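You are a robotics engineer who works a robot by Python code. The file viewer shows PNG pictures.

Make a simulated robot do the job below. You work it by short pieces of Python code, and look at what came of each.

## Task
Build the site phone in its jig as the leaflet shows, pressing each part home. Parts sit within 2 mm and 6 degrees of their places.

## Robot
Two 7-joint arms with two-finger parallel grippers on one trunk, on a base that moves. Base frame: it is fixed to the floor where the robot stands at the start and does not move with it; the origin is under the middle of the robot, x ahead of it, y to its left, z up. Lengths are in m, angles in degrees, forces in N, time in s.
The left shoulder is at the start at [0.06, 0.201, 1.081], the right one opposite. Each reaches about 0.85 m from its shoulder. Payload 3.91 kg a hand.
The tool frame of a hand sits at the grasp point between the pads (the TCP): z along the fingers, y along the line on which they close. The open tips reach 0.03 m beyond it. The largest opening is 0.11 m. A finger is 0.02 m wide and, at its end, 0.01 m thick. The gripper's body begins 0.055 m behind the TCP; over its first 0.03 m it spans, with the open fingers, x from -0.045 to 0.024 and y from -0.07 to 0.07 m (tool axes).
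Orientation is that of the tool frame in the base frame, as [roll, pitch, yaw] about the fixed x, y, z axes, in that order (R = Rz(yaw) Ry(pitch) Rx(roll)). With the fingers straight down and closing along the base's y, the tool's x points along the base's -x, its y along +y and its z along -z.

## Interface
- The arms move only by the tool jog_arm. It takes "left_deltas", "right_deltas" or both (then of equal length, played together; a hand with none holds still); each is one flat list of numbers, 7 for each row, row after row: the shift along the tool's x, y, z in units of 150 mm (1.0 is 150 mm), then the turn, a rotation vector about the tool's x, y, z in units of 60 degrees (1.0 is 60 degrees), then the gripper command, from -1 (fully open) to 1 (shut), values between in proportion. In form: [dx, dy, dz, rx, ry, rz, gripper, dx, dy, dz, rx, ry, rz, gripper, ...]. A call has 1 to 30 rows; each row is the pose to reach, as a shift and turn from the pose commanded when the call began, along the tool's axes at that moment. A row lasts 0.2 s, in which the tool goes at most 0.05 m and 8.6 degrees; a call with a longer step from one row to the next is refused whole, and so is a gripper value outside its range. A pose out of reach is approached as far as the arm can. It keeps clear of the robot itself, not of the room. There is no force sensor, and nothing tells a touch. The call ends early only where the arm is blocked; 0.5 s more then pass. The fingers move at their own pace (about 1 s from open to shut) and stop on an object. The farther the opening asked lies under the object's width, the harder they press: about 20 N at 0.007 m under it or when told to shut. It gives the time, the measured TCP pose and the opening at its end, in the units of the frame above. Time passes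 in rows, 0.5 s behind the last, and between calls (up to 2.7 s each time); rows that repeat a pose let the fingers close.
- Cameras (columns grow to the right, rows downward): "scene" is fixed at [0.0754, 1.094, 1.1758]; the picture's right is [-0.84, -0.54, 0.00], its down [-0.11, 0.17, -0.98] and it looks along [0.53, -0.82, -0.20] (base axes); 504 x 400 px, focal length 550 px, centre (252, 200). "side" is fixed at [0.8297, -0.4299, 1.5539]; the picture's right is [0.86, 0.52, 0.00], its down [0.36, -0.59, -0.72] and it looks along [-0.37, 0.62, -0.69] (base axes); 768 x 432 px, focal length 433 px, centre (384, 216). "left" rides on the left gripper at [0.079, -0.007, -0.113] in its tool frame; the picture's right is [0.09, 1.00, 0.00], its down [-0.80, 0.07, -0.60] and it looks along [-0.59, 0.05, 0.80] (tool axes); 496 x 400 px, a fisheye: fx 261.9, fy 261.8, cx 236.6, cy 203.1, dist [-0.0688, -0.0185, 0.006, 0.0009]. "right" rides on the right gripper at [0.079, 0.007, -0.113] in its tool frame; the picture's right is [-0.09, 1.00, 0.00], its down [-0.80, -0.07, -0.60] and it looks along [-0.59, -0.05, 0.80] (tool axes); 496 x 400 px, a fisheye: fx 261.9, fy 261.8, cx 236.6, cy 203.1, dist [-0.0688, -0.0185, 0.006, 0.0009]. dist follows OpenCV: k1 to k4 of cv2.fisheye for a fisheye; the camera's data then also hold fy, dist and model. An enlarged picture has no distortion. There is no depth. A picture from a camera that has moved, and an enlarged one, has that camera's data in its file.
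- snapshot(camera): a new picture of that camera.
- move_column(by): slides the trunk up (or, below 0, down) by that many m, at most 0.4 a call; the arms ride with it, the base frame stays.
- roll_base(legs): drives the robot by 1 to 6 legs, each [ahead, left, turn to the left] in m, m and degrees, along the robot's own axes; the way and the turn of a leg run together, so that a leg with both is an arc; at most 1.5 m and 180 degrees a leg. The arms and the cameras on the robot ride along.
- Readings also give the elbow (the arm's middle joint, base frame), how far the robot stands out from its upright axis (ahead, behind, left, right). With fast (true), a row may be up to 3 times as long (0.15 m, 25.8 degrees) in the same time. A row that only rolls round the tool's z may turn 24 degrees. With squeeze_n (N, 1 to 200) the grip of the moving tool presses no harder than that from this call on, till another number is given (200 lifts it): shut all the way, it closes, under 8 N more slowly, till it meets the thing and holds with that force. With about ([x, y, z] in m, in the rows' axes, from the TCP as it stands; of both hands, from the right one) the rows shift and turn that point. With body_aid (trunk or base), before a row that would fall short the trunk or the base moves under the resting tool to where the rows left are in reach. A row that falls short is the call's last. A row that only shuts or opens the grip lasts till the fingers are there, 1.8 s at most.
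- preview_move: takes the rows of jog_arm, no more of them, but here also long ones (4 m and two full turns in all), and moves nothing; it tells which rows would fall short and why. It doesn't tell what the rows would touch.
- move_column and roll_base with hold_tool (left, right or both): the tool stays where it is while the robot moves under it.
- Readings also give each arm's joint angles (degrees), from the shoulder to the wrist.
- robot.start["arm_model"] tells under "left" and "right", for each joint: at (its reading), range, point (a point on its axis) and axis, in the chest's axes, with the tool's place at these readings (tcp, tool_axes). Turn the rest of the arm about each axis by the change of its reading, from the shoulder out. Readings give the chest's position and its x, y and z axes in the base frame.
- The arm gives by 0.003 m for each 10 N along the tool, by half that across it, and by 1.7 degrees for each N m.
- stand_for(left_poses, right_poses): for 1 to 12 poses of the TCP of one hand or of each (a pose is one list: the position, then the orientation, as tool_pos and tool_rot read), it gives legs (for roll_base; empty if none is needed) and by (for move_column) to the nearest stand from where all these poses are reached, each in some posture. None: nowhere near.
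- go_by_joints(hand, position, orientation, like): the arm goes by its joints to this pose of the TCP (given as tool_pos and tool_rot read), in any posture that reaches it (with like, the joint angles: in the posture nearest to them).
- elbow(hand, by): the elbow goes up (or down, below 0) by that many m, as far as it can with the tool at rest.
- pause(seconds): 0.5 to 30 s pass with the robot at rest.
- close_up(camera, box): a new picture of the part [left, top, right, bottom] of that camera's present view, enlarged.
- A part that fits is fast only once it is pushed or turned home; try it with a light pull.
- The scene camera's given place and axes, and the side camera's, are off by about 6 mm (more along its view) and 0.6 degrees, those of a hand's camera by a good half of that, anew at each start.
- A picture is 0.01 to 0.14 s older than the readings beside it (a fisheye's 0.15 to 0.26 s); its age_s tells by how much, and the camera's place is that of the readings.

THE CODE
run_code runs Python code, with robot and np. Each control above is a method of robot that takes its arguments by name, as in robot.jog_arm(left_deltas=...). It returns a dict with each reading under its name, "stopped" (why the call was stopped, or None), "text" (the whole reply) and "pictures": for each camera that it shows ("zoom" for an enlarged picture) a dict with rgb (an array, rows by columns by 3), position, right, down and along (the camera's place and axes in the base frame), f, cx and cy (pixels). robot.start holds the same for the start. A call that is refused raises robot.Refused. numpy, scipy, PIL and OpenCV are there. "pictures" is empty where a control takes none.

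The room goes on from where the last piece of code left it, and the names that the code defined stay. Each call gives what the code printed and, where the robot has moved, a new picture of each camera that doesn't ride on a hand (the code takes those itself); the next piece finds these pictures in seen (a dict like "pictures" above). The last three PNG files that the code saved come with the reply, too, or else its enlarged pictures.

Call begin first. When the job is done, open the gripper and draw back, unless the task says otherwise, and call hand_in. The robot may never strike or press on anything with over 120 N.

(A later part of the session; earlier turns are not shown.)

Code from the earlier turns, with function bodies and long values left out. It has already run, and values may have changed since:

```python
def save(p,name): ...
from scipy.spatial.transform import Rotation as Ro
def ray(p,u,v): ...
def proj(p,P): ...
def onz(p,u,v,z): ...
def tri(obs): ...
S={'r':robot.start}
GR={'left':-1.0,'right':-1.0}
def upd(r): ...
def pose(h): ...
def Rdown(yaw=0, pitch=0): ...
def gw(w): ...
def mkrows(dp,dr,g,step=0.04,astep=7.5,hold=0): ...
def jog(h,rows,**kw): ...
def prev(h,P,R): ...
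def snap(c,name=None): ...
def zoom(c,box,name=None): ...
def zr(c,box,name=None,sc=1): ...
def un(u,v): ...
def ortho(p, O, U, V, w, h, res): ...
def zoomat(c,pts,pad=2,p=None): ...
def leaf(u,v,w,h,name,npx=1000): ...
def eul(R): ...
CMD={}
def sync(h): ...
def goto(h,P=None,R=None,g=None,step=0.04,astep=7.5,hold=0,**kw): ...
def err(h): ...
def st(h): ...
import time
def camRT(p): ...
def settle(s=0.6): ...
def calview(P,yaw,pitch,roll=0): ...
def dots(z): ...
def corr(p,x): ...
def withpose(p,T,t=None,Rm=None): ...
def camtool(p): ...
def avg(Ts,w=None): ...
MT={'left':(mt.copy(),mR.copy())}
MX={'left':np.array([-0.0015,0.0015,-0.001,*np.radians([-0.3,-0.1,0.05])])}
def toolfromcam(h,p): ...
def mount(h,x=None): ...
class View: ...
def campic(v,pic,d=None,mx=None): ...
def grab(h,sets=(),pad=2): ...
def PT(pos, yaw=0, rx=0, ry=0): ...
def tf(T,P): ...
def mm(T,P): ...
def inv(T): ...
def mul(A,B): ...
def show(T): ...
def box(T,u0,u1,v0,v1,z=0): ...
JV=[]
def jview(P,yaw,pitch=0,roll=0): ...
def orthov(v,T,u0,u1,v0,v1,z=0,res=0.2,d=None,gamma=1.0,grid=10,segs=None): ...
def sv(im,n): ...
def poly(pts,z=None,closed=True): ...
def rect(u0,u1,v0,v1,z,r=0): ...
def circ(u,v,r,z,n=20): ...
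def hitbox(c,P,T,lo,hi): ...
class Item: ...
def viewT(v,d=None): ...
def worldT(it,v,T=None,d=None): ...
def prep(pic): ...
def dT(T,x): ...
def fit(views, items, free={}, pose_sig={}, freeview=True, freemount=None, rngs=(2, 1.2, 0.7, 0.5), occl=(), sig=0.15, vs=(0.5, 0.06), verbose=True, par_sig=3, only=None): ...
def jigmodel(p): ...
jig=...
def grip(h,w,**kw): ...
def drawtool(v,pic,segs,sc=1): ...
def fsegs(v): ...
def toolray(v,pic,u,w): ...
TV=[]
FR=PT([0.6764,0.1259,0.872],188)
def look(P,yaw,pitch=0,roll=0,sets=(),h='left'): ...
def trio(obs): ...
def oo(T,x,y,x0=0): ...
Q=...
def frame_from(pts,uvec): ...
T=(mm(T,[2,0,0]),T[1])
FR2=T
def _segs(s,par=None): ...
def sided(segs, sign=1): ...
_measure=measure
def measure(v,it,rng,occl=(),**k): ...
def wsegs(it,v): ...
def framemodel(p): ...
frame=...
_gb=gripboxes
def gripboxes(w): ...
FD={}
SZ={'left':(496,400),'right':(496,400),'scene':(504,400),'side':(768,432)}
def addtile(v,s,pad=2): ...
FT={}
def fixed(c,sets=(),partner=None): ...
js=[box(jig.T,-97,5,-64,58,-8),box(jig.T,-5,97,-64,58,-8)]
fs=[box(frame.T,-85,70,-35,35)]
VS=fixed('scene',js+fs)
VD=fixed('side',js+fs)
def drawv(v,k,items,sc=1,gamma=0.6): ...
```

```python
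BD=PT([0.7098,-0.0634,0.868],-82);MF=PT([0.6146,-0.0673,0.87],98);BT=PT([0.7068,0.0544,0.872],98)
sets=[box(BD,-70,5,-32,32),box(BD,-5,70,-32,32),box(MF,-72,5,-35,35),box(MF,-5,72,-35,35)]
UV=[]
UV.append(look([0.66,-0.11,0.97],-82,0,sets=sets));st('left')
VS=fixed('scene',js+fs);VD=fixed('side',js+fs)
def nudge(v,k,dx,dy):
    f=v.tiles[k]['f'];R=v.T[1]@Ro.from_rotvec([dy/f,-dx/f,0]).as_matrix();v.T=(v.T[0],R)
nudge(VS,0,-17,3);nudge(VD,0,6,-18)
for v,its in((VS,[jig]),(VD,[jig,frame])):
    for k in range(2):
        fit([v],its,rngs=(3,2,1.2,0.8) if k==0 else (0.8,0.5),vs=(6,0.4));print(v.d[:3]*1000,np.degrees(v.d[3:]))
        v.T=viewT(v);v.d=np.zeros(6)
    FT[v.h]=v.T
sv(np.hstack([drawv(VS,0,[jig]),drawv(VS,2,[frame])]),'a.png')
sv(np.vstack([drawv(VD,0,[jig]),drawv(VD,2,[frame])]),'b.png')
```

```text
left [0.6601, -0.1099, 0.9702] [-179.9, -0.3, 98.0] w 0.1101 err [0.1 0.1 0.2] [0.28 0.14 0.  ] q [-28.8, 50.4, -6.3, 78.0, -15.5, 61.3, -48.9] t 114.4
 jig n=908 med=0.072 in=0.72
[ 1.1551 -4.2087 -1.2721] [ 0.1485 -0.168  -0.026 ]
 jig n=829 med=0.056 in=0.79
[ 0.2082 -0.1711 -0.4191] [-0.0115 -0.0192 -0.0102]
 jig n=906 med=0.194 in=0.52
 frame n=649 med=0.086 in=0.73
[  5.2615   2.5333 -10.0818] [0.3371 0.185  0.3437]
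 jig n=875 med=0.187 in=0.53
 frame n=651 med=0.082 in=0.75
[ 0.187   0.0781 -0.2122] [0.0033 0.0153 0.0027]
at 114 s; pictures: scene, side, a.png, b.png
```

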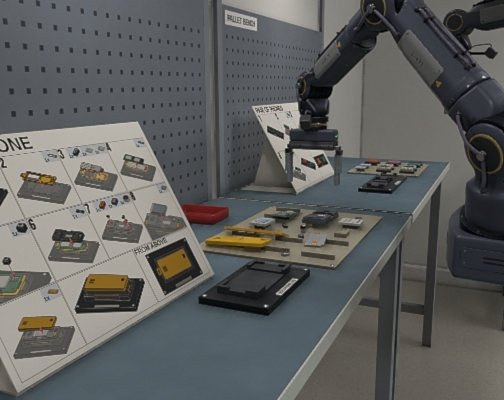

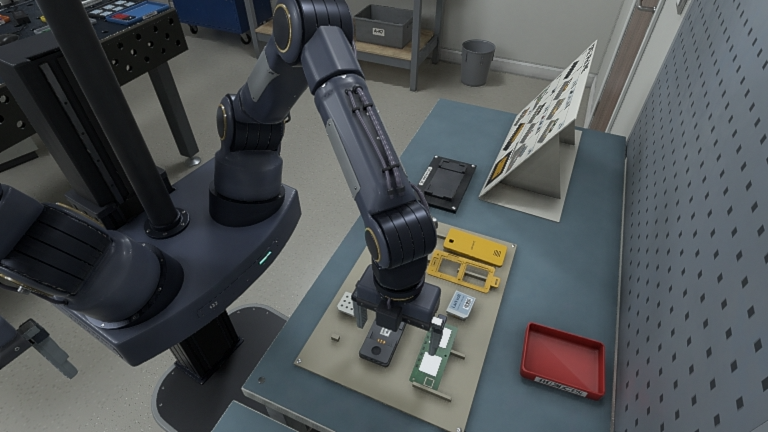

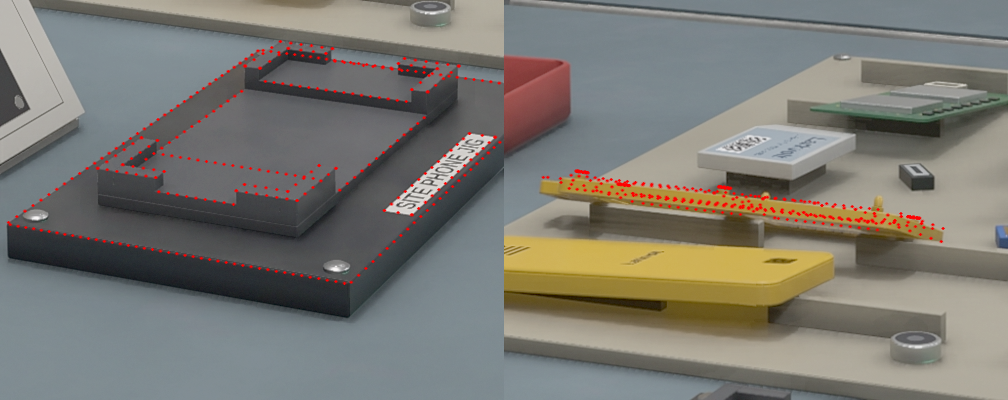

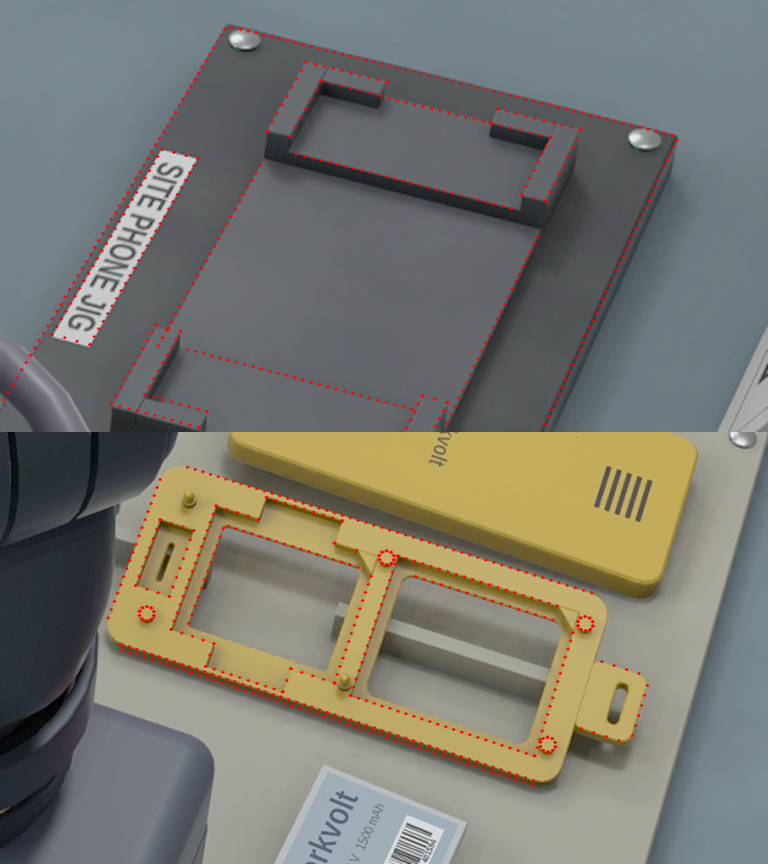

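```python
def fit(views,items,free={},pose_sig={},freeview=True,freemount=None,rngs=(2,1.2,0.7,0.5),occl=(),sig=0.15,vs=(0.5,0.06),verbose=True,par_sig=3,only=None):
    for v in views:
        if getattr(v,'d',None) is None: v.d=np.zeros(6)
    T0={it.name:it.T for it in items};P0={it.name:dict(it.par) for it in items}
    x0=[];sg=[];stp=[];lay={}
    def add(k,val,s,h): lay[k]=slice(len(x0),len(x0)+len(val));x0.extend(val);sg.extend(s);stp.extend([h]*len(val))
    for it in items:
        if it.name in pose_sig:
            s=np.array(pose_sig[it.name],float);add(('T',it.name),np.zeros(6),np.r_[s[:3]/1000,np.radians(s[3:])],1e-6)
        if it.name in free: add(('P',it.name),np.zeros(len(free[it.name])),[par_sig]*len(free[it.name]),1e-3)
    if freeview:
        for i,v in enumerate(views):
            s=getattr(v,'vs',vs);add(('V',i),v.d,[s[0]/1000]*3+[np.radians(s[1])]*3,1e-6)
    if freemount: M0=MX[freemount].copy();add('M',np.zeros(6),[0.004]*3+[np.radians(0.5)]*3,1e-6)
    sg=np.array(sg);y=np.array(x0)/sg;hs=np.array(stp)/sg
    def apply(y):
        x=y*sg
        for it in items:
            if ('T',it.name) in lay: it.T=dT(T0[it.name],x[lay['T',it.name]])
            if ('P',it.name) in lay:
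                for k,dv in zip(free[it.name],x[lay['P',it.name]]): it.par[k]=P0[it.name][k]+dv
        if freeview:
            for i,v in enumerate(views): v.d=x[lay['V',i]].copy()
        if freemount: MX[freemount]=M0+x[lay['M']]
    def resid(y,Ms):
        apply(y);SG={it.name:it.segs() for it in items};out=[]
        for v,it,m in Ms:
            s=SG[it.name][m['si']];P=tf(worldT(it,v),s[:,0]+(s[:,1]-s[:,0])*m['t'][:,None])
            out.append(((proj(campic(v,m['pic'],v.d),P)-m['q'])*m['n']).sum(1)/m['sc'])
        return np.concatenate(out)
    for rng in rngs:
        apply(y);Ms=[(v,it,m) for v in views for it in items if only is None or only(v,it) for m in measure(v,it,rng,list(occl)+list(items))]
        w0=np.concatenate([m['w']*getattr(v,'wt',1) for v,_,m in Ms]);r=resid(y,Ms)
        J=np.stack([(resid(y+np.eye(len(y))[k]*hs[k],Ms)-r)/hs[k] for k in range(len(y))],1)
        ylin=y.copy();rl=r.copy()
        for itn in range(12):
            cs=max(0.12,rng*0.5*0.75**itn);r=rl+J@(y-ylin)
            w=w0/(1+(r/cs)**2)**1.5/(sig*2)**2
            Hs=J.T@(J*w[:,None])+np.eye(len(y));y=y-np.linalg.solve(Hs,J.T@(w*r)+y)
    r=resid(y,Ms);cov=np.sqrt(np.diag(np.linalg.inv(Hs)))*sg
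    if verbose:
        k=0;stat={}
        for v,it,m in Ms: stat.setdefault(it.name,{}).setdefault(v.h,[]).append(r[k:k+len(m['t'])]);k+=len(m['t'])
        for it in items:
            s=' '+it.name
            for h,a in stat.get(it.name,{}).items():
                a=np.concatenate(a);s+=' [%s n=%d med=%.3f in=%.2f]'%(h,len(a),np.median(np.abs(a)),(np.abs(a)<0.2).mean())
            if ('T',it.name) in lay: cT=cov[lay['T',it.name]];s+=' T=%s %s sd=%s'%(*show(it.T),(cT*[1e3,1e3,1e3,57,57,57]).round(2))
            if it.name in free: s+=' '+str({k:round(float(it.par[k]),2) for k in free[it.name]})
            print(s)
    return Ms,r
VS.vs=VD.vs=(6,0.5)
ok=lambda v,it:(it is jig and (v in JV or v in (VS,VD))) or (it is frame and (v in TV or v is VD))
t0=time.time()
fit(JV+TV+[VS,VD],[jig,frame],free={'jig':list(jig.par),'frame':list(frame.par)},pose_sig={'jig':[3,3,3,1,1,1],'frame':[3,3,3,1,1,1]},freemount='left',rngs=(0.7,0.5,0.5),par_sig=1,only=ok)
print(time.time()-t0,MX['left'][:3]*1000,np.degrees(MX['left'][3:]))
for v in(VS,VD): print(v.d);v.T=viewT(v);v.d=np.zeros(6);FT[v.h]=v.T
print([ (v.d[:3]*1000).round(1) for v in JV+TV])
```

```text
jig [left n=10895 med=0.045 in=0.90] [scene n=853 med=0.064 in=0.83] [side n=906 med=0.041 in=0.94] T=[525.03 373.79 870.14] [-81.9   -0.01  -0.03] sd=[0.16 0.16 0.66 0.03 0.03 0.06] {'pu': 94.34, 'pv0': -61.54, 'pv1': 53.65, 'pz': -8.23, 'l0': -38.47, 'l1': 38.37, 'lv0': -59.26, 'lv1': -50.08, 'lz': -7.5, 'wu': 39.93, 'ou': 70.18, 'ov': 34.23, 'iu': 64.26, 'iv': 28.47, 'wv': 13.87, 'wz': 4.55, 'mz': -3.74}
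 frame [left n=3302 med=0.025 in=0.99] [side n=652 med=0.056 in=0.82] T=[675.49 122.51 870.97] [-171.94   -0.11  -20.8 ] sd=[0.35 0.26 0.73 0.06 0.06 0.06] {'L': 63.51, 'W': 27.79, 'e': -0.09, 't': 4.57, 'k0': -55.97, 'k1': -5.47, 'kv': 21.29, 'd0': -0.36, 'd1': 46.16, 'dv': 19.3, 'n0': 11.94, 'n1': 33.86, 'nv': 26.25, 'e0': 49.72, 'e1': 59.56, 'ev': 10.34, 'w0': -52.93, 'w1': -8.5, 'wv': 18.3, 'kz': -3.36, 'x0': 3.1, 'x1': 42.71, 'xv': 15.93, 'dz': -3.49, 'b0': -58.4, 'b1': -2.94, 'b2': 53.61, 'bs': 17.88, 'br': 1.92, 'bz': 2.44, 'tu': -78.38, 'tv': 9.87, 'tz': -0.12}
13.500885725021362 [-0.8708  0.9795  0.3539] [-0.2454 -0.4188  0.0818]
[-0.0045  0.003   0.0011  0.001  -0.0008  0.0023]
[-0.0013 -0.0001  0.0068 -0.0053 -0.0022 -0.0014]
[array([0.4, 0.5, 0. ]), array([ 0.3,  0.5, -0.2]), array([-0.7, -0.8,  0.4]), array([0.7, 0.2, 0.1]), array([-0.1, -0.3, -0.2]), array([ 0.1,  0.1, -0.1]), array([ 0.4, -0.2,  0.1]), array([ 0.5, -0.1, -0.8]), array([-0.2,  0.5, -0.6]), array([-0.6, -0.2,  0.5]), array([-0.1,  0.3,  0.4]), array([-0.2, -0.6, -0.1]), array([-0.7, -0.4, -0.5]), array([ 0.1,  0.2, -0.4]), array([0.6, 0.1, 0.6]), array([ 0. , -0.4, -0.2]), array([-0.5,  0.5,  0.9])]
at 114 s; pictures: none, as the robot has not moved
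```

```python
TIP=30.3
def Rj(yaw): return Ro.from_euler('z',yaw,degrees=True).as_matrix()
JY=show(jig.T)[1][0]+90  # tool yaw that closes along the phone's length
print(JY)
def jtiles(): return [box(jig.T,-97,0,-64,58,-8),box(jig.T,0,97,-64,58,-8)]
def locate(extra=(),items=None,verbose=False,rngs=(2,1.2,0.7,0.5)):
    v=grab('left',jtiles()+list(extra));fit([v],items or [jig],rngs=rngs,verbose=verbose,vs=(1,0.06));return v
def injig(T): return mul(inv(jig.T),T)
def tipj(v): return tf(inv(jig.T),mm(viewT(v),[0,0,TIP]))*1000
goto('left',[0.58,0.1,1.02],Rdown(-30));goto('left',mm(jig.T,[0,0,90]),Rdown(JY));grip('left',0)
goto('left',mm(jig.T,[0,0,TIP+3]),hold=2);settle()
for z in (3,1,-1,-2,-3):
    goto('left',mm(jig.T,[0,0,TIP+z]),hold=1);v=locate();print(z,tipj(v).round(2),show(injig(viewT(v)))[1],err('left')[0].round(1))
    if tipj(v)[2]<-2.0: break
```

```text
8.099999999999994
3 [1.87 3.02 0.56] [-89.9   -0.12 179.92] [ 3.9 -0.9 -3. ]
1 [1.45 2.75 0.14] [-89.88  -0.14 179.92] [ 4.5 -0.8 -2.4]
-1 [ 1.43  2.74 -1.76] [-89.9   -0.16 179.93] [ 3.6 -1.1 -3.8]
-2 [ 1.81  2.72 -3.68] [-89.9   -0.16 179.94] [ 1.9 -1.1 -2.4]
at 125 s; pictures: scene, side, 304_zoom.png, 307_zoom.png, 308_zoom.png
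```

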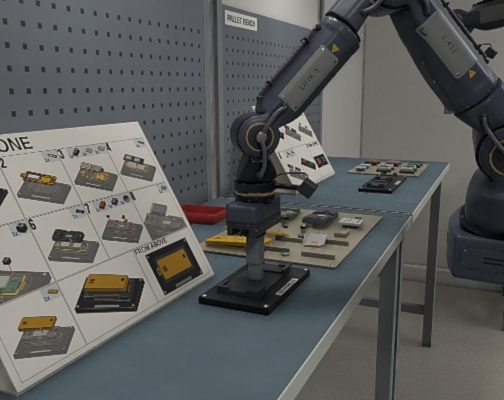

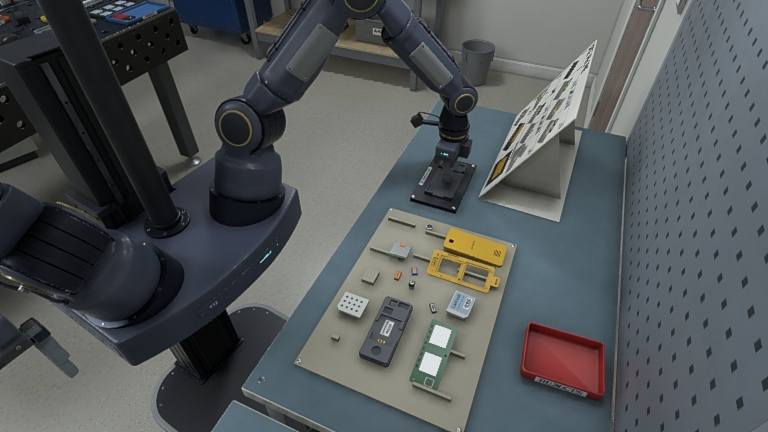

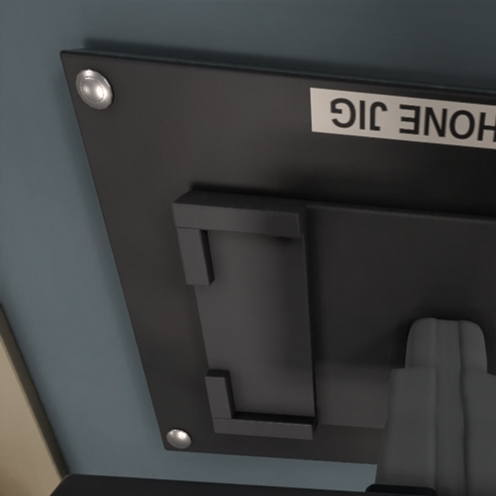

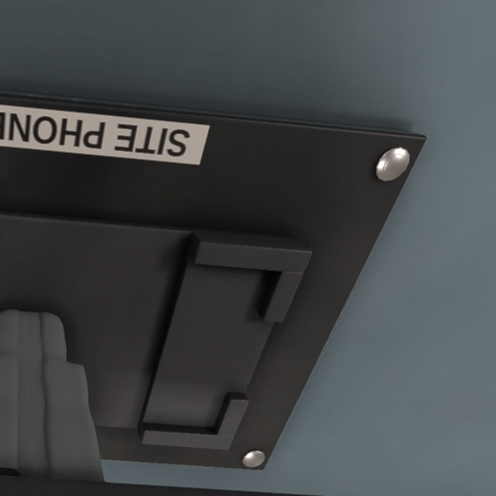

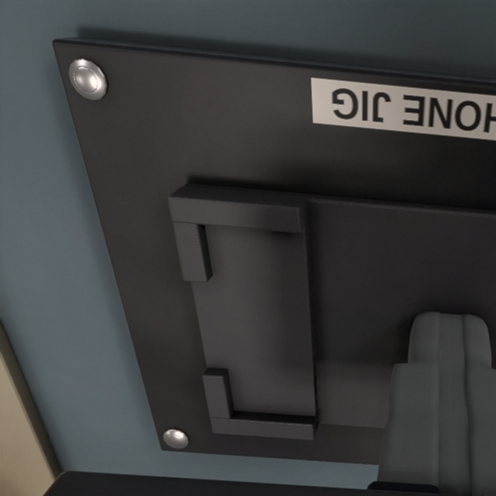

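```python
settle();v=locate(verbose=True);print(tipj(v).round(2),v.d[:3]*1000,err('left')[0].round(1))
for z in (6,6,5,4,3,2,3,4):
    goto('left',mm(jig.T,[0,0,TIP+z]),hold=1);v=locate(verbose=True);print(z,tipj(v).round(2),(v.d[:3]*1000).round(1),show(injig(viewT(v)))[1],err('left')[0].round(1),S['r']['chest position'],S['r']['left_joint angles'])
sv(drawv(v,0,[jig]),'a.png')
```

```text
jig [left n=790 med=0.036 in=0.96]
[ 1.55  1.32 -4.  ] [ 0.4291 -0.9702  0.4375] [ 1.7 -0.8 -2.4]
 jig [left n=857 med=0.033 in=0.96]
6 [1.9  2.21 4.64] [ 1.1 -0.5  1. ] [-89.92  -0.06 179.9 ] [ 1.2 -1.6 -1.8] [0.1421, -0.116, 1.0812] [14.2, 31.6, -34.3, 95.9, 3.5, 43.4, -36.2]
 jig [left n=857 med=0.035 in=0.96]
6 [1.86 1.93 4.32] [ 1.1 -0.4  1. ] [-89.9   -0.13 179.92] [ 1.  -1.6 -2. ] [0.1421, -0.116, 1.0812] [14.2, 31.6, -34.3, 95.9, 3.5, 43.4, -36.2]
 jig [left n=857 med=0.033 in=0.95]
5 [1.83 1.92 4.21] [ 0.3 -0.6  1.6] [-89.91  -0.13 179.93] [ 3.2 -0.6 -2.2] [0.1421, -0.116, 1.0812] [14.4, 31.7, -34.3, 95.9, 3.6, 43.3, -36.3]
 jig [left n=855 med=0.034 in=0.95]
4 [1.34 1.72 2.99] [-0.5 -0.1  0.2] [-89.9   -0.13 179.92] [ 2.4 -1.6 -1.1] [0.1421, -0.116, 1.0812] [14.4, 31.8, -34.2, 95.9, 3.6, 43.2, -36.3]
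 jig [left n=855 med=0.034 in=0.95]
3 [0.83 1.25 1.73] [-0.5  1.3  0.7] [-89.88  -0.16 179.93] [ 2.2 -2.1 -1.6] [0.1421, -0.116, 1.0812] [14.5, 31.9, -34.2, 96.0, 3.7, 43.0, -36.4]
 jig [left n=856 med=0.034 in=0.95]
2 [1.61 1.58 1.45] [ 0.8 -0.6  1.7] [-89.9   -0.12 179.93] [ 1.2 -0.5 -2.6] [0.1421, -0.116, 1.0812] [14.6, 32.0, -34.1, 96.0, 3.8, 42.9, -36.5]
 jig [left n=855 med=0.033 in=0.95]
3 [1.51 1.43 1.52] [ 0.6 -0.1 -0.1] [-89.9   -0.11 179.93] [ 0.9 -1.5 -1.2] [0.142, -0.116, 1.0812] [14.4, 31.8, -34.2, 96.0, 3.7, 43.0, -36.4]
 jig [left n=857 med=0.033 in=0.95]
4 [1.85 1.53 1.55] [ 1.  -0.7  0.1] [-89.89  -0.11 179.93] [ 0.6 -1.2 -2.4] [0.1421, -0.116, 1.0812] [14.5, 31.9, -34.2, 96.0, 3.7, 43.0, -36.4]
at 131 s; pictures: scene, side, a.png
```

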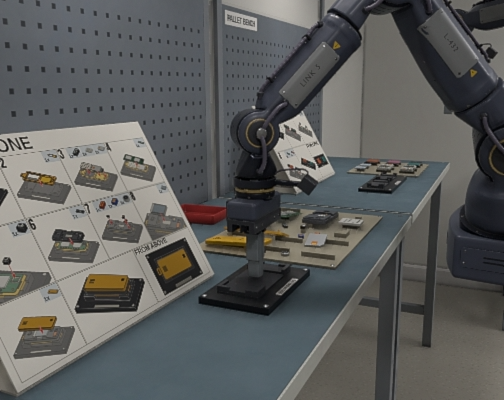

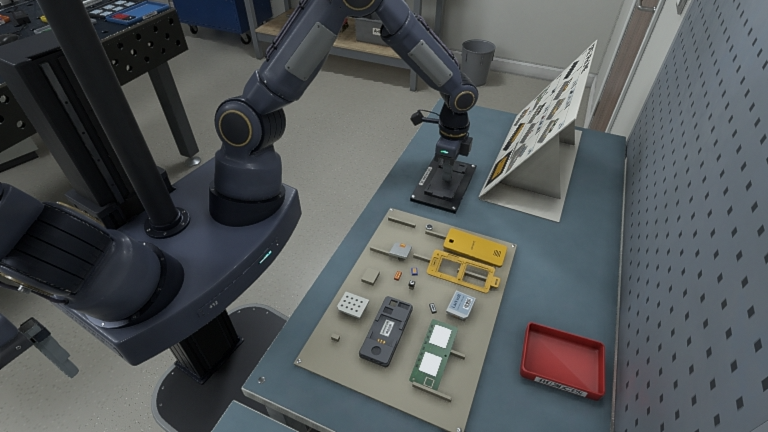

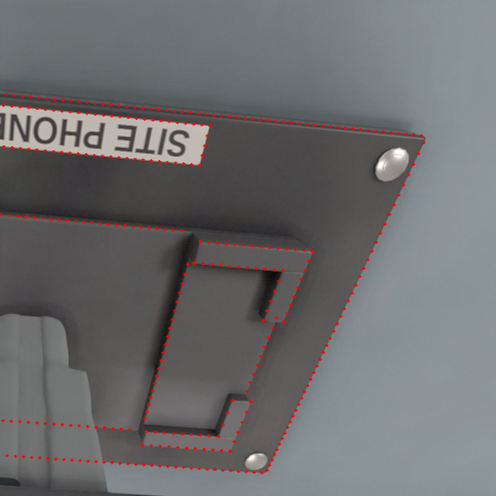

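```python
def path(h,pts,R=None,g=None,**kw):
    p0,R0=CMD[h];R=R0 if R is None else R
    if g is not None: GR[h]=g
    dr=np.degrees(Ro.from_matrix(R0.T@R).as_rotvec())/60
    rows=[list(R0.T@(np.array(P)-p0)/0.15)+list(dr)+[GR[h]] for P in pts]
    r=jog(h,rows,**kw);CMD[h]=(np.array(pts[-1],float),R.copy())
    if r['stopped']: sync(h)
    return r
tg=np.array([0,0,TIP+14.])
t0=time.time()
for dv in ([5,0,0],[-5,0,0],[0,5,0],[0,-5,0],[0,0,5],[0,0,-5],[0,0,5]):
    path('left',[mm(jig.T,tg+dv)]*3+[mm(jig.T,tg)]*2);a=tipj(locate());settle(2);v=locate();b=tipj(v)
    print(dv,a.round(2),b.round(2),show(injig(viewT(v)))[1],S['r']['left_joint angles'])
print(time.time()-t0)
```

```text
[5, 0, 0] [ 1.98  1.18 13.23] [ 1.42  0.92 13.49] [-89.89  -0.13 179.93] [13.5, 30.4, -34.7, 95.9, 2.9, 44.6, -35.8]
[-5, 0, 0] [ 1.53  1.06 13.1 ] [ 1.98  0.71 12.24] [-89.9   -0.14 179.92] [13.6, 30.5, -34.6, 96.0, 2.8, 44.4, -35.8]
[0, 5, 0] [ 1.84  1.57 12.99] [ 1.5   0.16 12.96] [-89.9   -0.13 179.92] [13.7, 30.3, -34.6, 96.0, 2.8, 44.5, -35.8]
[0, -5, 0] [ 1.9   0.61 12.5 ] [ 1.53  0.68 13.38] [-89.9   -0.1  179.93] [13.7, 30.3, -34.5, 95.9, 2.7, 44.6, -35.7]
[0, 0, 5] [ 1.11  1.13 14.91] [ 1.22  1.02 12.72] [-89.9   -0.12 179.93] [13.8, 30.4, -34.4, 95.8, 2.7, 44.5, -35.7]
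[0, 0, -5] [1.56 0.24 9.11] [ 1.59  0.32 11.9 ] [-89.89  -0.15 179.94] [13.8, 30.4, -34.4, 96.0, 2.7, 44.3, -35.7]
[0, 0, 5] [ 1.33  0.22 13.99] [ 1.36  0.22 12.76] [-89.89  -0.1  179.91] [13.8, 30.3, -34.4, 96.0, 2.6, 44.4, -35.7]
82.2399628162384
at 153 s; pictures: scene, side, 398_zoom.png, 401_zoom.png, 402_zoom.png
```

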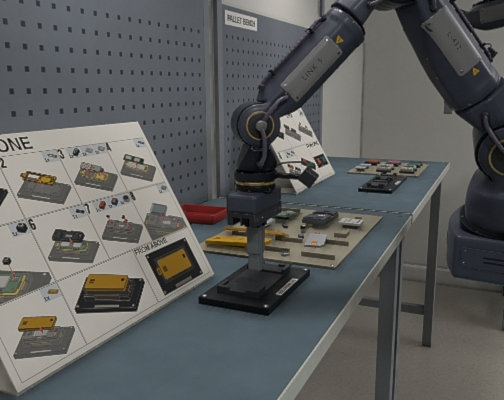

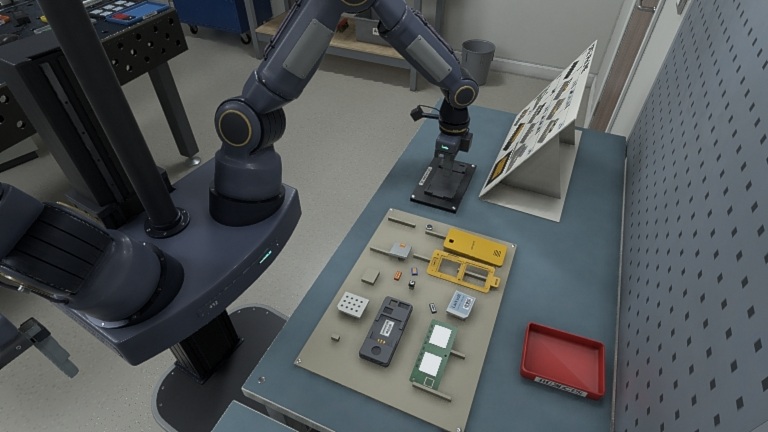

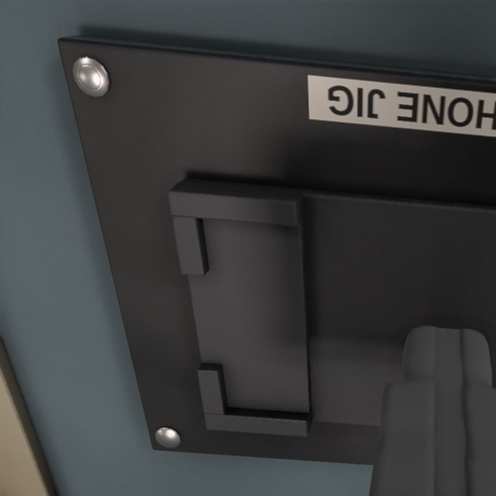

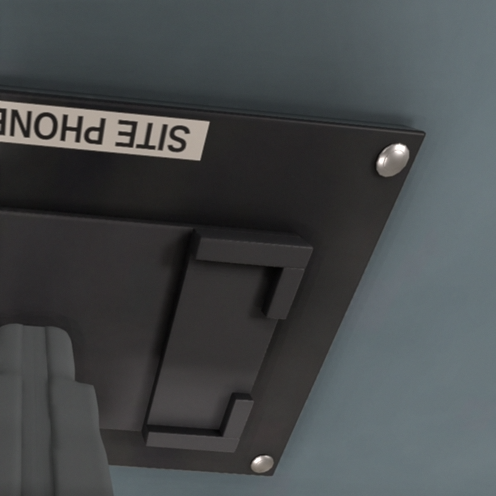

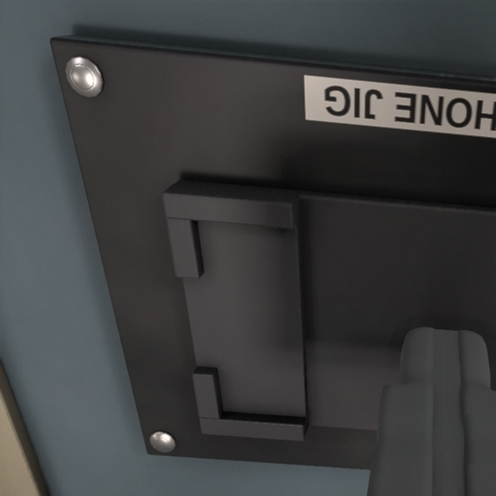

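```python
def loc2(tag):
    v=locate();print(tag,S['r']['time'],tipj(v).round(2),(v.d[:3]*1000).round(1),v.full['age_s'],[t['age_s'] for t in v.tiles],(tf(inv(jig.T),pose('left')[0])*1000-[0,0,TIP]).round(1),S['r']['left_joint angles']);return v
for i in range(4): settle(0.5);loc2('rest')
tg2=tg+[0,0,5]
path('left',[mm(jig.T,tg2)]);loc2('up5')
for i in range(5): settle(0.5);v=loc2('rest')
sv(drawv(v,0,[jig]),'a.png')
```

```text
rest 153.9 [ 1.36  0.22 12.78] [ 0.9 -0.1  0.1] 0.202 [0.202, 0.202] [ 1.3 -0.5 12.7] [13.8, 30.3, -34.4, 96.0, 2.6, 44.4, -35.7]
rest 154.4 [ 1.36  0.22 12.77] [ 0.9 -0.1  0.1] 0.179 [0.179, 0.179] [ 1.3 -0.5 12.7] [13.8, 30.3, -34.4, 96.0, 2.6, 44.4, -35.7]
rest 154.9 [ 1.36  0.22 12.78] [ 0.9 -0.1  0.1] 0.189 [0.189, 0.189] [ 1.3 -0.5 12.7] [13.8, 30.3, -34.4, 96.0, 2.6, 44.4, -35.7]
rest 155.4 [ 1.36  0.22 12.78] [ 0.9 -0.1  0.1] 0.199 [0.199, 0.199] [ 1.3 -0.5 12.7] [13.8, 30.3, -34.4, 96.0, 2.6, 44.4, -35.7]
up5 156.1 [ 1.53  0.32 17.1 ] [ 0.  -0.3  0.6] 0.209 [0.209, 0.209] [ 0.9  0.7 16.8] [13.4, 29.8, -34.6, 96.0, 2.3, 45.0, -35.4]
rest 156.6 [ 1.84  0.33 17.59] [ 0.  -0.3  0.7] 0.186 [0.186, 0.186] [ 1.2  0.8 17.2] [13.4, 29.7, -34.6, 96.0, 2.2, 45.1, -35.3]
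rest 157.1 [ 1.88  0.35 17.52] [ 0.  -0.2  0.7] 0.196 [0.196, 0.196] [ 1.3  0.8 17.2] [13.4, 29.7, -34.6, 96.0, 2.2, 45.1, -35.3]
rest 157.6 [ 1.88  0.34 17.52] [ 0.  -0.2  0.7] 0.206 [0.206, 0.206] [ 1.3  0.8 17.1] [13.4, 29.7, -34.6, 96.0, 2.2, 45.1, -35.3]
rest 158.1 [ 1.87  0.34 17.52] [ 0.  -0.2  0.7] 0.182 [0.182, 0.182] [ 1.3  0.8 17.2] [13.4, 29.7, -34.6, 96.0, 2.2, 45.1, -35.3]
rest 158.6 [ 1.87  0.34 17.52] [ 0.  -0.2  0.7] 0.192 [0.192, 0.192] [ 1.3  0.8 17.2] [13.4, 29.7, -34.6, 96.0, 2.2, 45.1, -35.3]
at 159 s; pictures: scene, side, a.png
```

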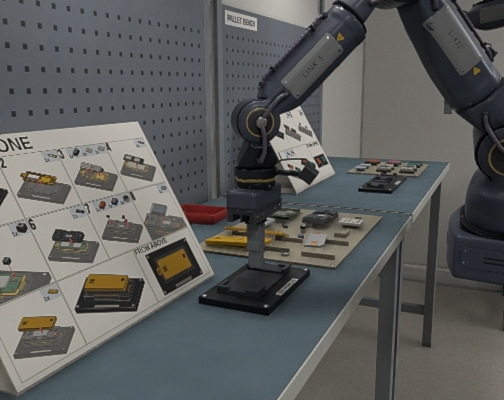

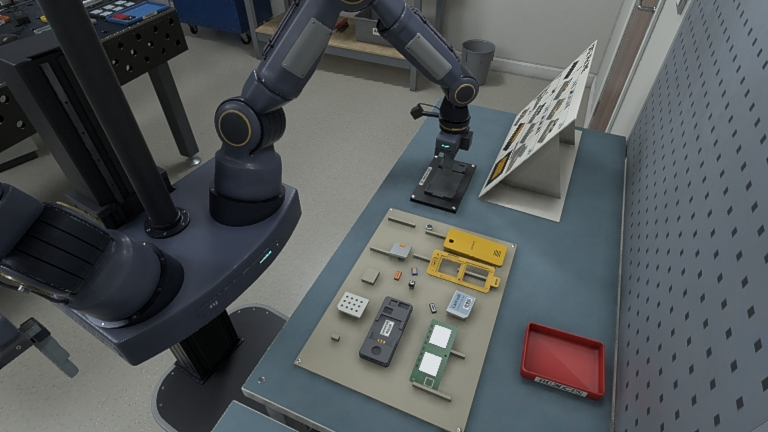

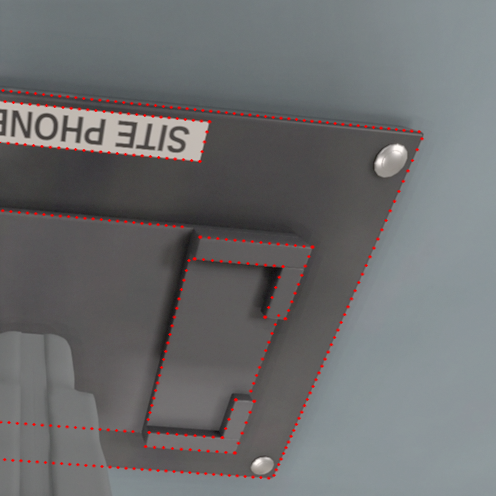

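```python
def mv(dj,s=1.0,rot=0):
    R=Rj(rot)@CMD['left'][1]
    path('left',[CMD['left'][0]+jig.T[1]@(np.array(dj,float)/1000)],R=R);settle(s)
for tgt in ([0,0,15],)*4+([0,0,13],[0,0,11],[0,0,10],[0,0,9],[0,0,8],[0,0,7]):
    e=np.array(tgt)-tipj(v);mv(e);v=locate();print(tgt,e.round(2),tipj(v).round(2),show(injig(viewT(v)))[1])
```

```text
[0, 0, 15] [-1.87 -0.34 -2.52] [ 0.02  0.53 14.83] [-89.9   -0.1  179.92]
[0, 0, 15] [-0.02 -0.53  0.17] [-0.13 -0.67 15.07] [-89.9   -0.11 179.94]
[0, 0, 15] [ 0.13  0.67 -0.07] [-0.2   0.32 15.35] [-89.89  -0.14 179.93]
[0, 0, 15] [ 0.2  -0.32 -0.35] [-0.22  0.33 15.36] [-89.89  -0.14 179.93]
[0, 0, 13] [ 0.22 -0.33 -2.36] [-0.42  0.12 12.63] [-89.89  -0.12 179.93]
[0, 0, 11] [ 0.42 -0.12 -1.63] [-0.06  0.21 10.9 ] [-89.9   -0.13 179.92]
[0, 0, 10] [ 0.06 -0.21 -0.9 ] [-0.64 -0.08 10.15] [-89.89  -0.14 179.93]
[0, 0, 9] [ 0.64  0.08 -1.15] [ 1.05 -0.49  9.4 ] [-89.9   -0.12 179.91]
[0, 0, 8] [-1.05  0.49 -1.4 ] [0.05 0.06 7.66] [-89.89  -0.14 179.93]
[0, 0, 7] [-0.05 -0.06 -0.66] [-0.51 -0.26  6.9 ] [-89.89  -0.13 179.93]
at 173 s; pictures: scene, side, 489_zoom.png, 493_zoom.png, 494_zoom.png
```

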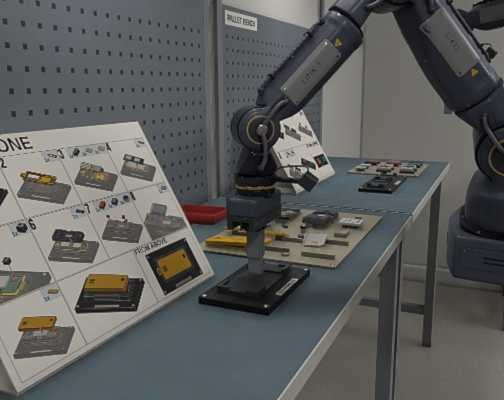

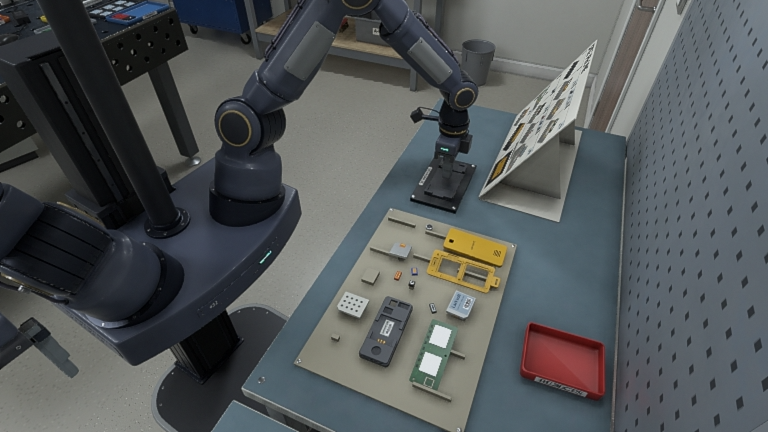

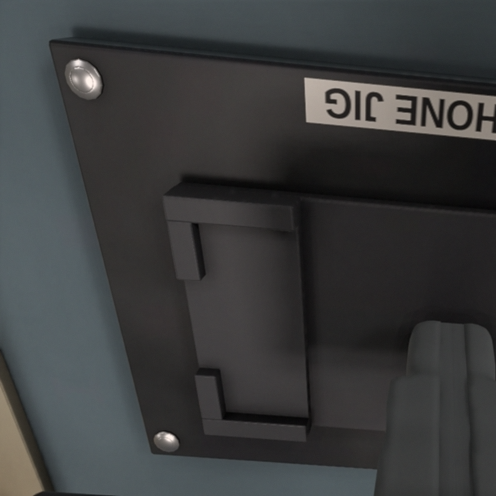

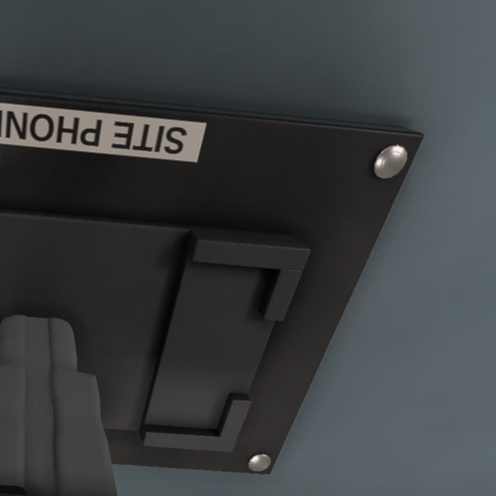

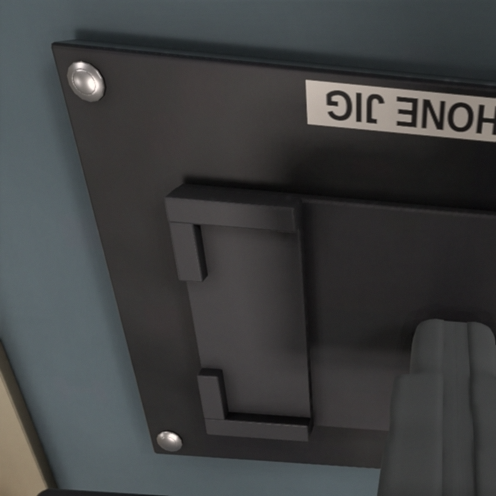

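```python
def col(dz,s=0.8):
    r=upd(robot.move_column(by=dz/1000))
    for h in CMD: CMD[h]=(CMD[h][0]+[0,0,dz/1000],CMD[h][1])
    settle(s);return r
for dz in (-3,-3,-2,-1,-1,-0.6,-0.6,-0.6):
    col(dz);v=locate();print(dz,tipj(v).round(2),show(injig(viewT(v)))[1],S['r']['chest position'],S['r']['trunk travel left (down, up)'],err('left')[0].round(1))
sv(drawv(v,0,[jig]),'a.png')
```

```text
-3 [-0.16 -0.17  4.13] [-89.9   -0.14 179.92] [0.1431, -0.1174, 1.0778] [-0.522, 0.068] [ 1.2 -1.9 -1.2]
-3 [-0.19 -0.19  0.55] [-89.89  -0.15 179.93] [0.143, -0.1181, 1.0751] [-0.519, 0.071] [ 2.1 -0.9 -2.1]
-2 [-0.76 -0.52 -1.19] [-89.89  -0.13 179.93] [0.143, -0.1181, 1.0751] [-0.517, 0.073] [ 0.5 -0.2 -0.8]
-1 [-0.44 -0.44 -1.98] [-89.89  -0.15 179.95] [0.1431, -0.118, 1.0711] [-0.516, 0.074] [ 0.8  0.2 -1.4]
-1 [-0.09 -0.36 -2.74] [-89.88  -0.17 179.94] [0.1431, -0.118, 1.0711] [-0.515, 0.075] [ 0.9 -2.1 -1. ]
-0.6 [-0.05 -0.44 -3.77] [-89.89  -0.17 179.94] [0.1431, -0.118, 1.0711] [-0.514, 0.076] [ 0.3 -1.2 -1.8]
-0.6 [-0.37 -0.57 -3.98] [-89.89  -0.09 179.96] [0.1431, -0.1181, 1.0711] [-0.514, 0.076] [-0.  -0.9 -1.5]
-0.6 [-0.31 -0.63 -3.97] [-89.87  -0.11 179.92] [0.1423, -0.118, 1.0699] [-0.513, 0.077] [-0.  -1.  -0.9]
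at 185 s; pictures: scene, side, a.png
```

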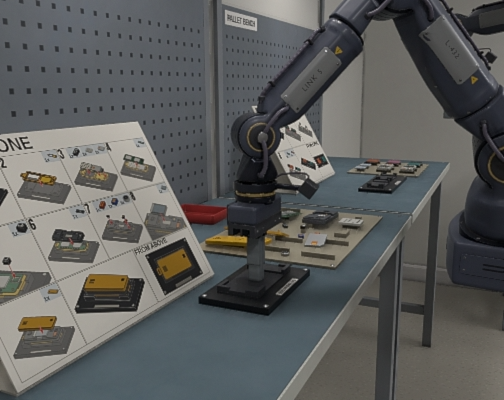

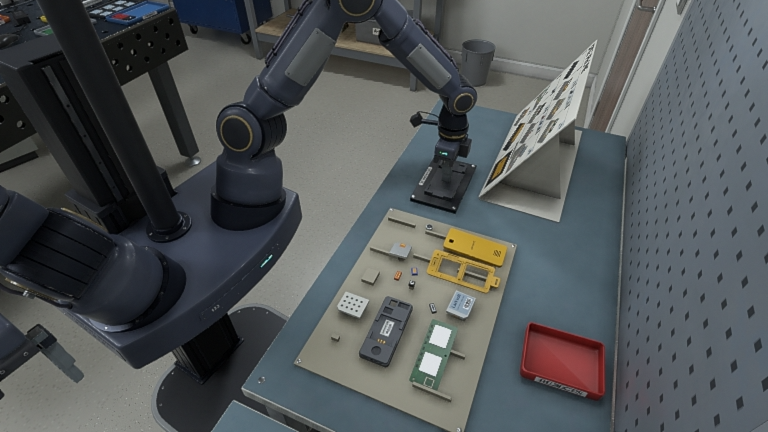

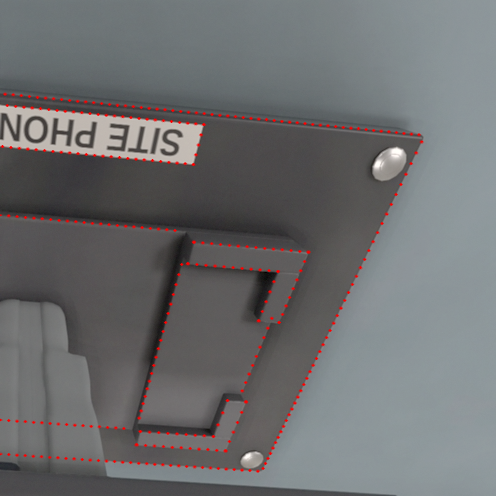

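```python
TIP=30.05
col(11.8);goto('left',CMD['left'][0]+[0,0,0.08]);grip('left',0.012)
def gpose(T,u,v,z,cam):
    # tool pose with tip centre at (u,v,z) of part frame T, camera toward angle cam (deg) in the part's plane
    x=np.array([np.cos(np.radians(cam)),np.sin(np.radians(cam)),0]);zt=np.array([0,0,-1.]);R=T[1]@np.stack([x,np.cross(zt,x),zt],1)
    return mm(T,[u,v,z+TIP]),R
def correct(Tdes,Tcur,gain=1.0,s=1.0,h='left'):
    dp=Tdes[0]-Tcur[0];rv=Ro.from_matrix(Tdes[1]@Tcur[1].T).as_rotvec()
    if np.linalg.norm(dp)>0.02 or np.linalg.norm(rv)>0.1: goto(h,CMD[h][0]+dp,Ro.from_rotvec(rv).as_matrix()@CMD[h][1],step=0.015)
    else:
        n=int(np.ceil(np.linalg.norm(dp)/0.005))
        path(h,[CMD[h][0]+dp*gain*(i+1)/n for i in range(n)],R=Ro.from_rotvec(rv).as_matrix()@CMD[h][1])
    settle(s)
def terr(Tdes,Tcur): 
    return Tdes[1].T@(mm(Tcur,[0,0,TIP])-mm(Tdes,[0,0,TIP]))*1000,np.degrees(Ro.from_matrix(Tdes[1].T@Tcur[1]).as_rotvec())
def align(Tdes,items,sets,tol=(0.6,0.6,0.5),n=5,v=None,rngs=(2,1.2,0.7,0.5)):
    for i in range(n+1):
        if v is None or i>0:
            v=grab('left',sets);fit([v],items,rngs=rngs,verbose=(i==0),vs=(0.6,0.06))
        e,a=terr(Tdes,viewT(v));print('  err',e.round(2),a.round(2),'d',(v.d[:3]*1000).round(1))
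        if (np.abs(e)<tol).all() and np.abs(a).max()<0.35 or i==n: return v
        correct(Tdes,viewT(v))
fsets=[box(frame.T,-80,0,-30,30),box(frame.T,0,66,-30,30)]
G=lambda z:gpose(frame.T,-2.9,0,z,-90)
goto('left',G(90)[0],Rdown(-82));goto('left',*G(60));goto('left',*G(15),step=0.02);settle(1);st('left')
v=align(G(12),[frame],fsets)
sv(np.hstack([drawv(v,0,[frame]),drawv(v,1,[frame])]),'a.png')
```

```text
left [0.6812, 0.1059, 0.9116] [-179.7, -20.7, 97.8] w 0.0121 err [ 0.5 -1.2 -1.5] [-0.12  0.15 -0.15] q [-19.8, 52.5, -22.0, 82.0, -26.9, 58.1, -60.1] t 195.6
 frame [left n=537 med=0.037 in=1.00]
  err [-2.56 -0.59 -1.89] [ 0.12 -0.16  0.24] d [-0.7 -0.6 -0.3]
  err [ 0.55 -0.21 -0.41] [-0.1   0.04 -0.36] d [0.6 0.2 1.2]
  err [-0.22  0.58 -0.04] [ 0.17 -0.07  0.3 ] d [-0.   0.4  1.1]
at 199 s; pictures: scene, side, a.png
```

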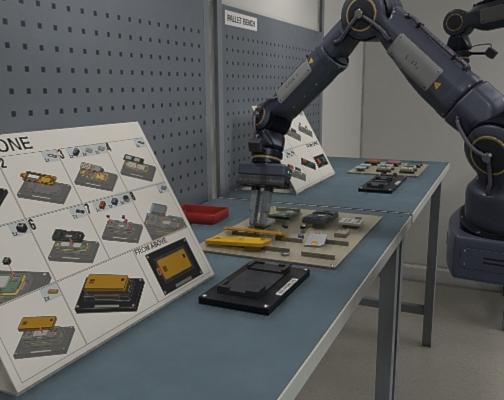

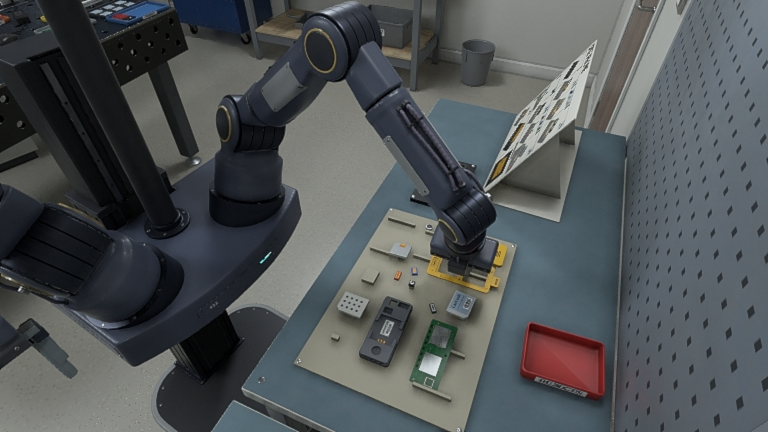

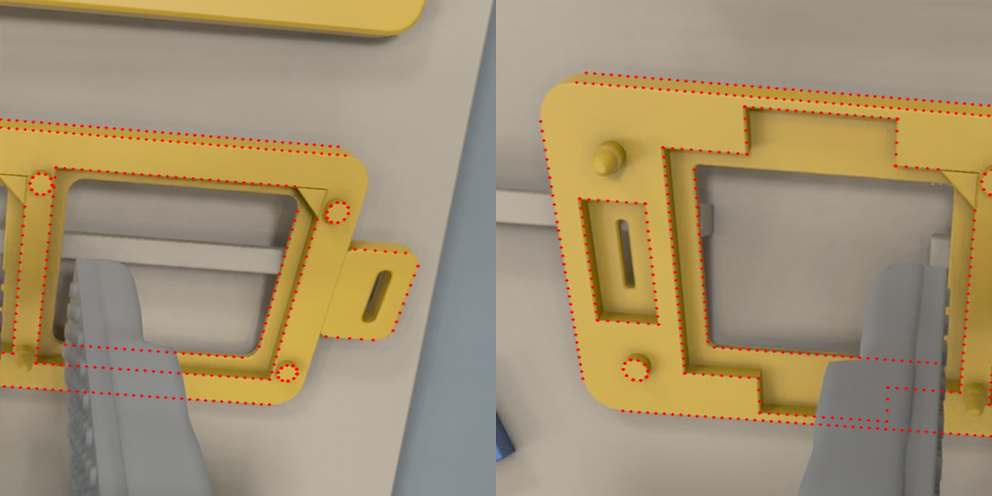

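```python
def correct(Tdes,Tcur,gain=1.0,s=1.0,h='left',rg=0.5):
    rv=Ro.from_matrix(Tdes[1]@Tcur[1].T).as_rotvec()
    rv=rv*(1 if np.linalg.norm(rv)>np.radians(0.6) else rg);dR=Ro.from_rotvec(rv).as_matrix()
    dp=mm(Tdes,[0,0,TIP])-mm((Tcur[0],dR@Tcur[1]),[0,0,TIP])
    if np.linalg.norm(dp)>0.02 or np.linalg.norm(rv)>0.1: goto(h,CMD[h][0]+dp,dR@CMD[h][1],step=0.015)
    else:
        n=int(max(1,np.ceil(np.linalg.norm(dp)/0.004)))
        path(h,[CMD[h][0]+dp*gain*(i+1)/n for i in range(n)],R=dR@CMD[h][1])
    settle(s)
v=align(G(1),[frame],fsets,v=v,tol=(1,0.8,0.8))
v=align(G(-2.7),[frame],fsets,v=v,tol=(1,0.6,0.35))
sv(np.hstack([drawv(v,0,[frame]),drawv(v,1,[frame])]),'a.png')
```

```text
err [ -0.22   0.58 -11.04] [ 0.17 -0.07  0.3 ] d [-0.   0.4  1.1]
  err [ 0.22  0.45 -0.3 ] [-0.14  0.16  0.15] d [ 0.2 -0.2  0.4]
  err [ 0.22  0.45 -4.  ] [-0.14  0.16  0.15] d [ 0.2 -0.2  0.4]
  err [ 0.28 -0.41 -0.63] [-0.16  0.14  0.14] d [ 0.7 -0.3 -0.1]
  err [0.4  0.9  0.48] [ 0.06  0.23 -0.32] d [-0.3  0.2  0.9]
  err [0.42 0.42 0.09] [ 0.08  0.21 -0.32] d [-0.2  0.2  0.8]
at 207 s; pictures: scene, side, a.png
```

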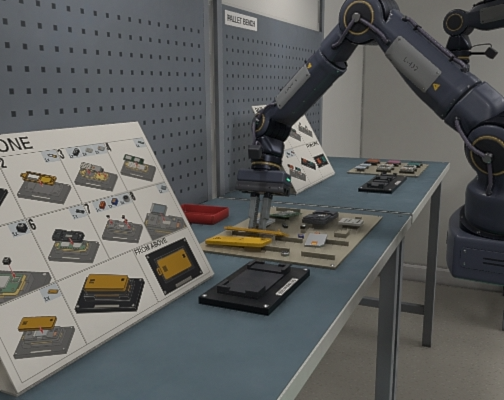

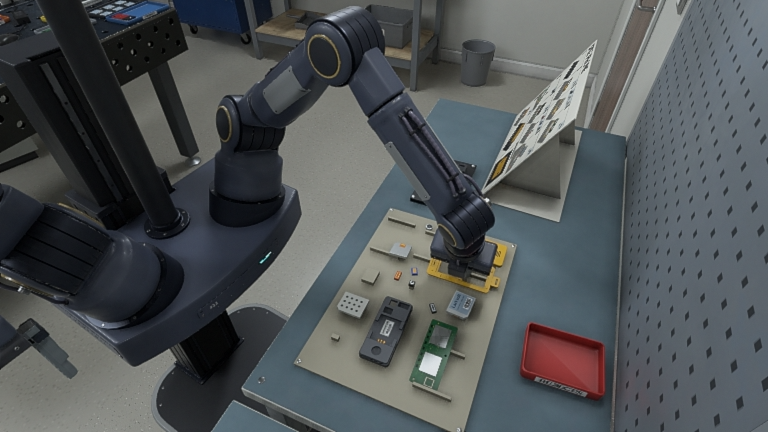

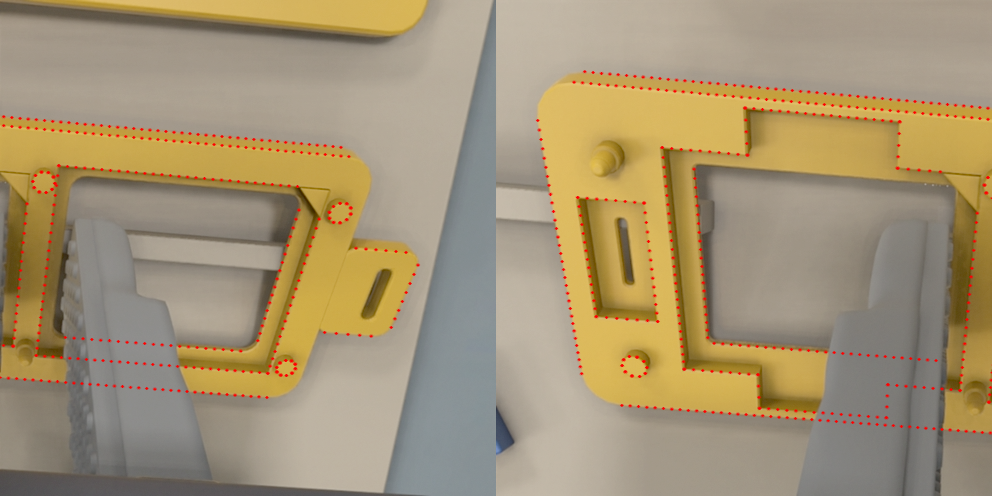

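```python
def close(h='left',n=200):
    GR[h]=1.0;jog(h,[[0,0,0,0,0,0,1.0]],squeeze_n=n);settle(0.6);print('width',S['r'][h+'_grip_width'])
def tohand(it,v):
    it.T=mul(inv(viewT(v)),it.T);it.hand='left'
def held_sets(it,boxes): 
    T=mul(pose('left'),it.T);return [box(T,*b) for b in boxes]
def inhand(it,boxes,rngs=(2,1.2,0.7,0.5),sg=(2,2,2,3,3,3)):
    v=grab('left',held_sets(it,boxes));fit([v],[it],pose_sig={it.name:sg},freeview=False,rngs=rngs);print('   tip in part',(tf(inv(it.T),[0,0,TIP/1000])*1000).round(2),'w',v.w);return v
FB=[(-80,0,-30,30),(0,66,-30,30)]
FRW=frame.T
tohand(frame,v);print(show(frame.T))
close();v=inhand(frame,FB)
def up(dz,step=0.004,h='left'):
    n=int(np.ceil(abs(dz)/1000/step));path(h,[CMD[h][0]+[0,0,dz/1000*(i+1)/n] for i in range(n)]);settle(0.6)
up(8,0.002);v=inhand(frame,FB)
sv(np.hstack([drawv(v,0,[frame]),drawv(v,1,[frame])]),'a.png')
```

```text
(array([-0.39, -3.33, 27.27]), array([ -89.68,   -0.08, -179.79]))
width 0.004
 frame [left n=519 med=0.043 in=0.98] T=[-0.37 -3.22 27.66] [ -90.13   -0.25 -179.93] sd=[0.04 0.04 0.07 0.1  0.13 0.05]
   tip in part [-3.21 -0.36 -2.41] w 0.004
 frame [left n=518 med=0.040 in=0.96] T=[-0.38 -3.2  27.65] [ -90.1    -0.21 -179.86] sd=[0.04 0.04 0.08 0.1  0.13 0.05]
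   tip in part [-3.19 -0.38 -2.41] w 0.004
at 210 s; pictures: scene, side, a.png
```

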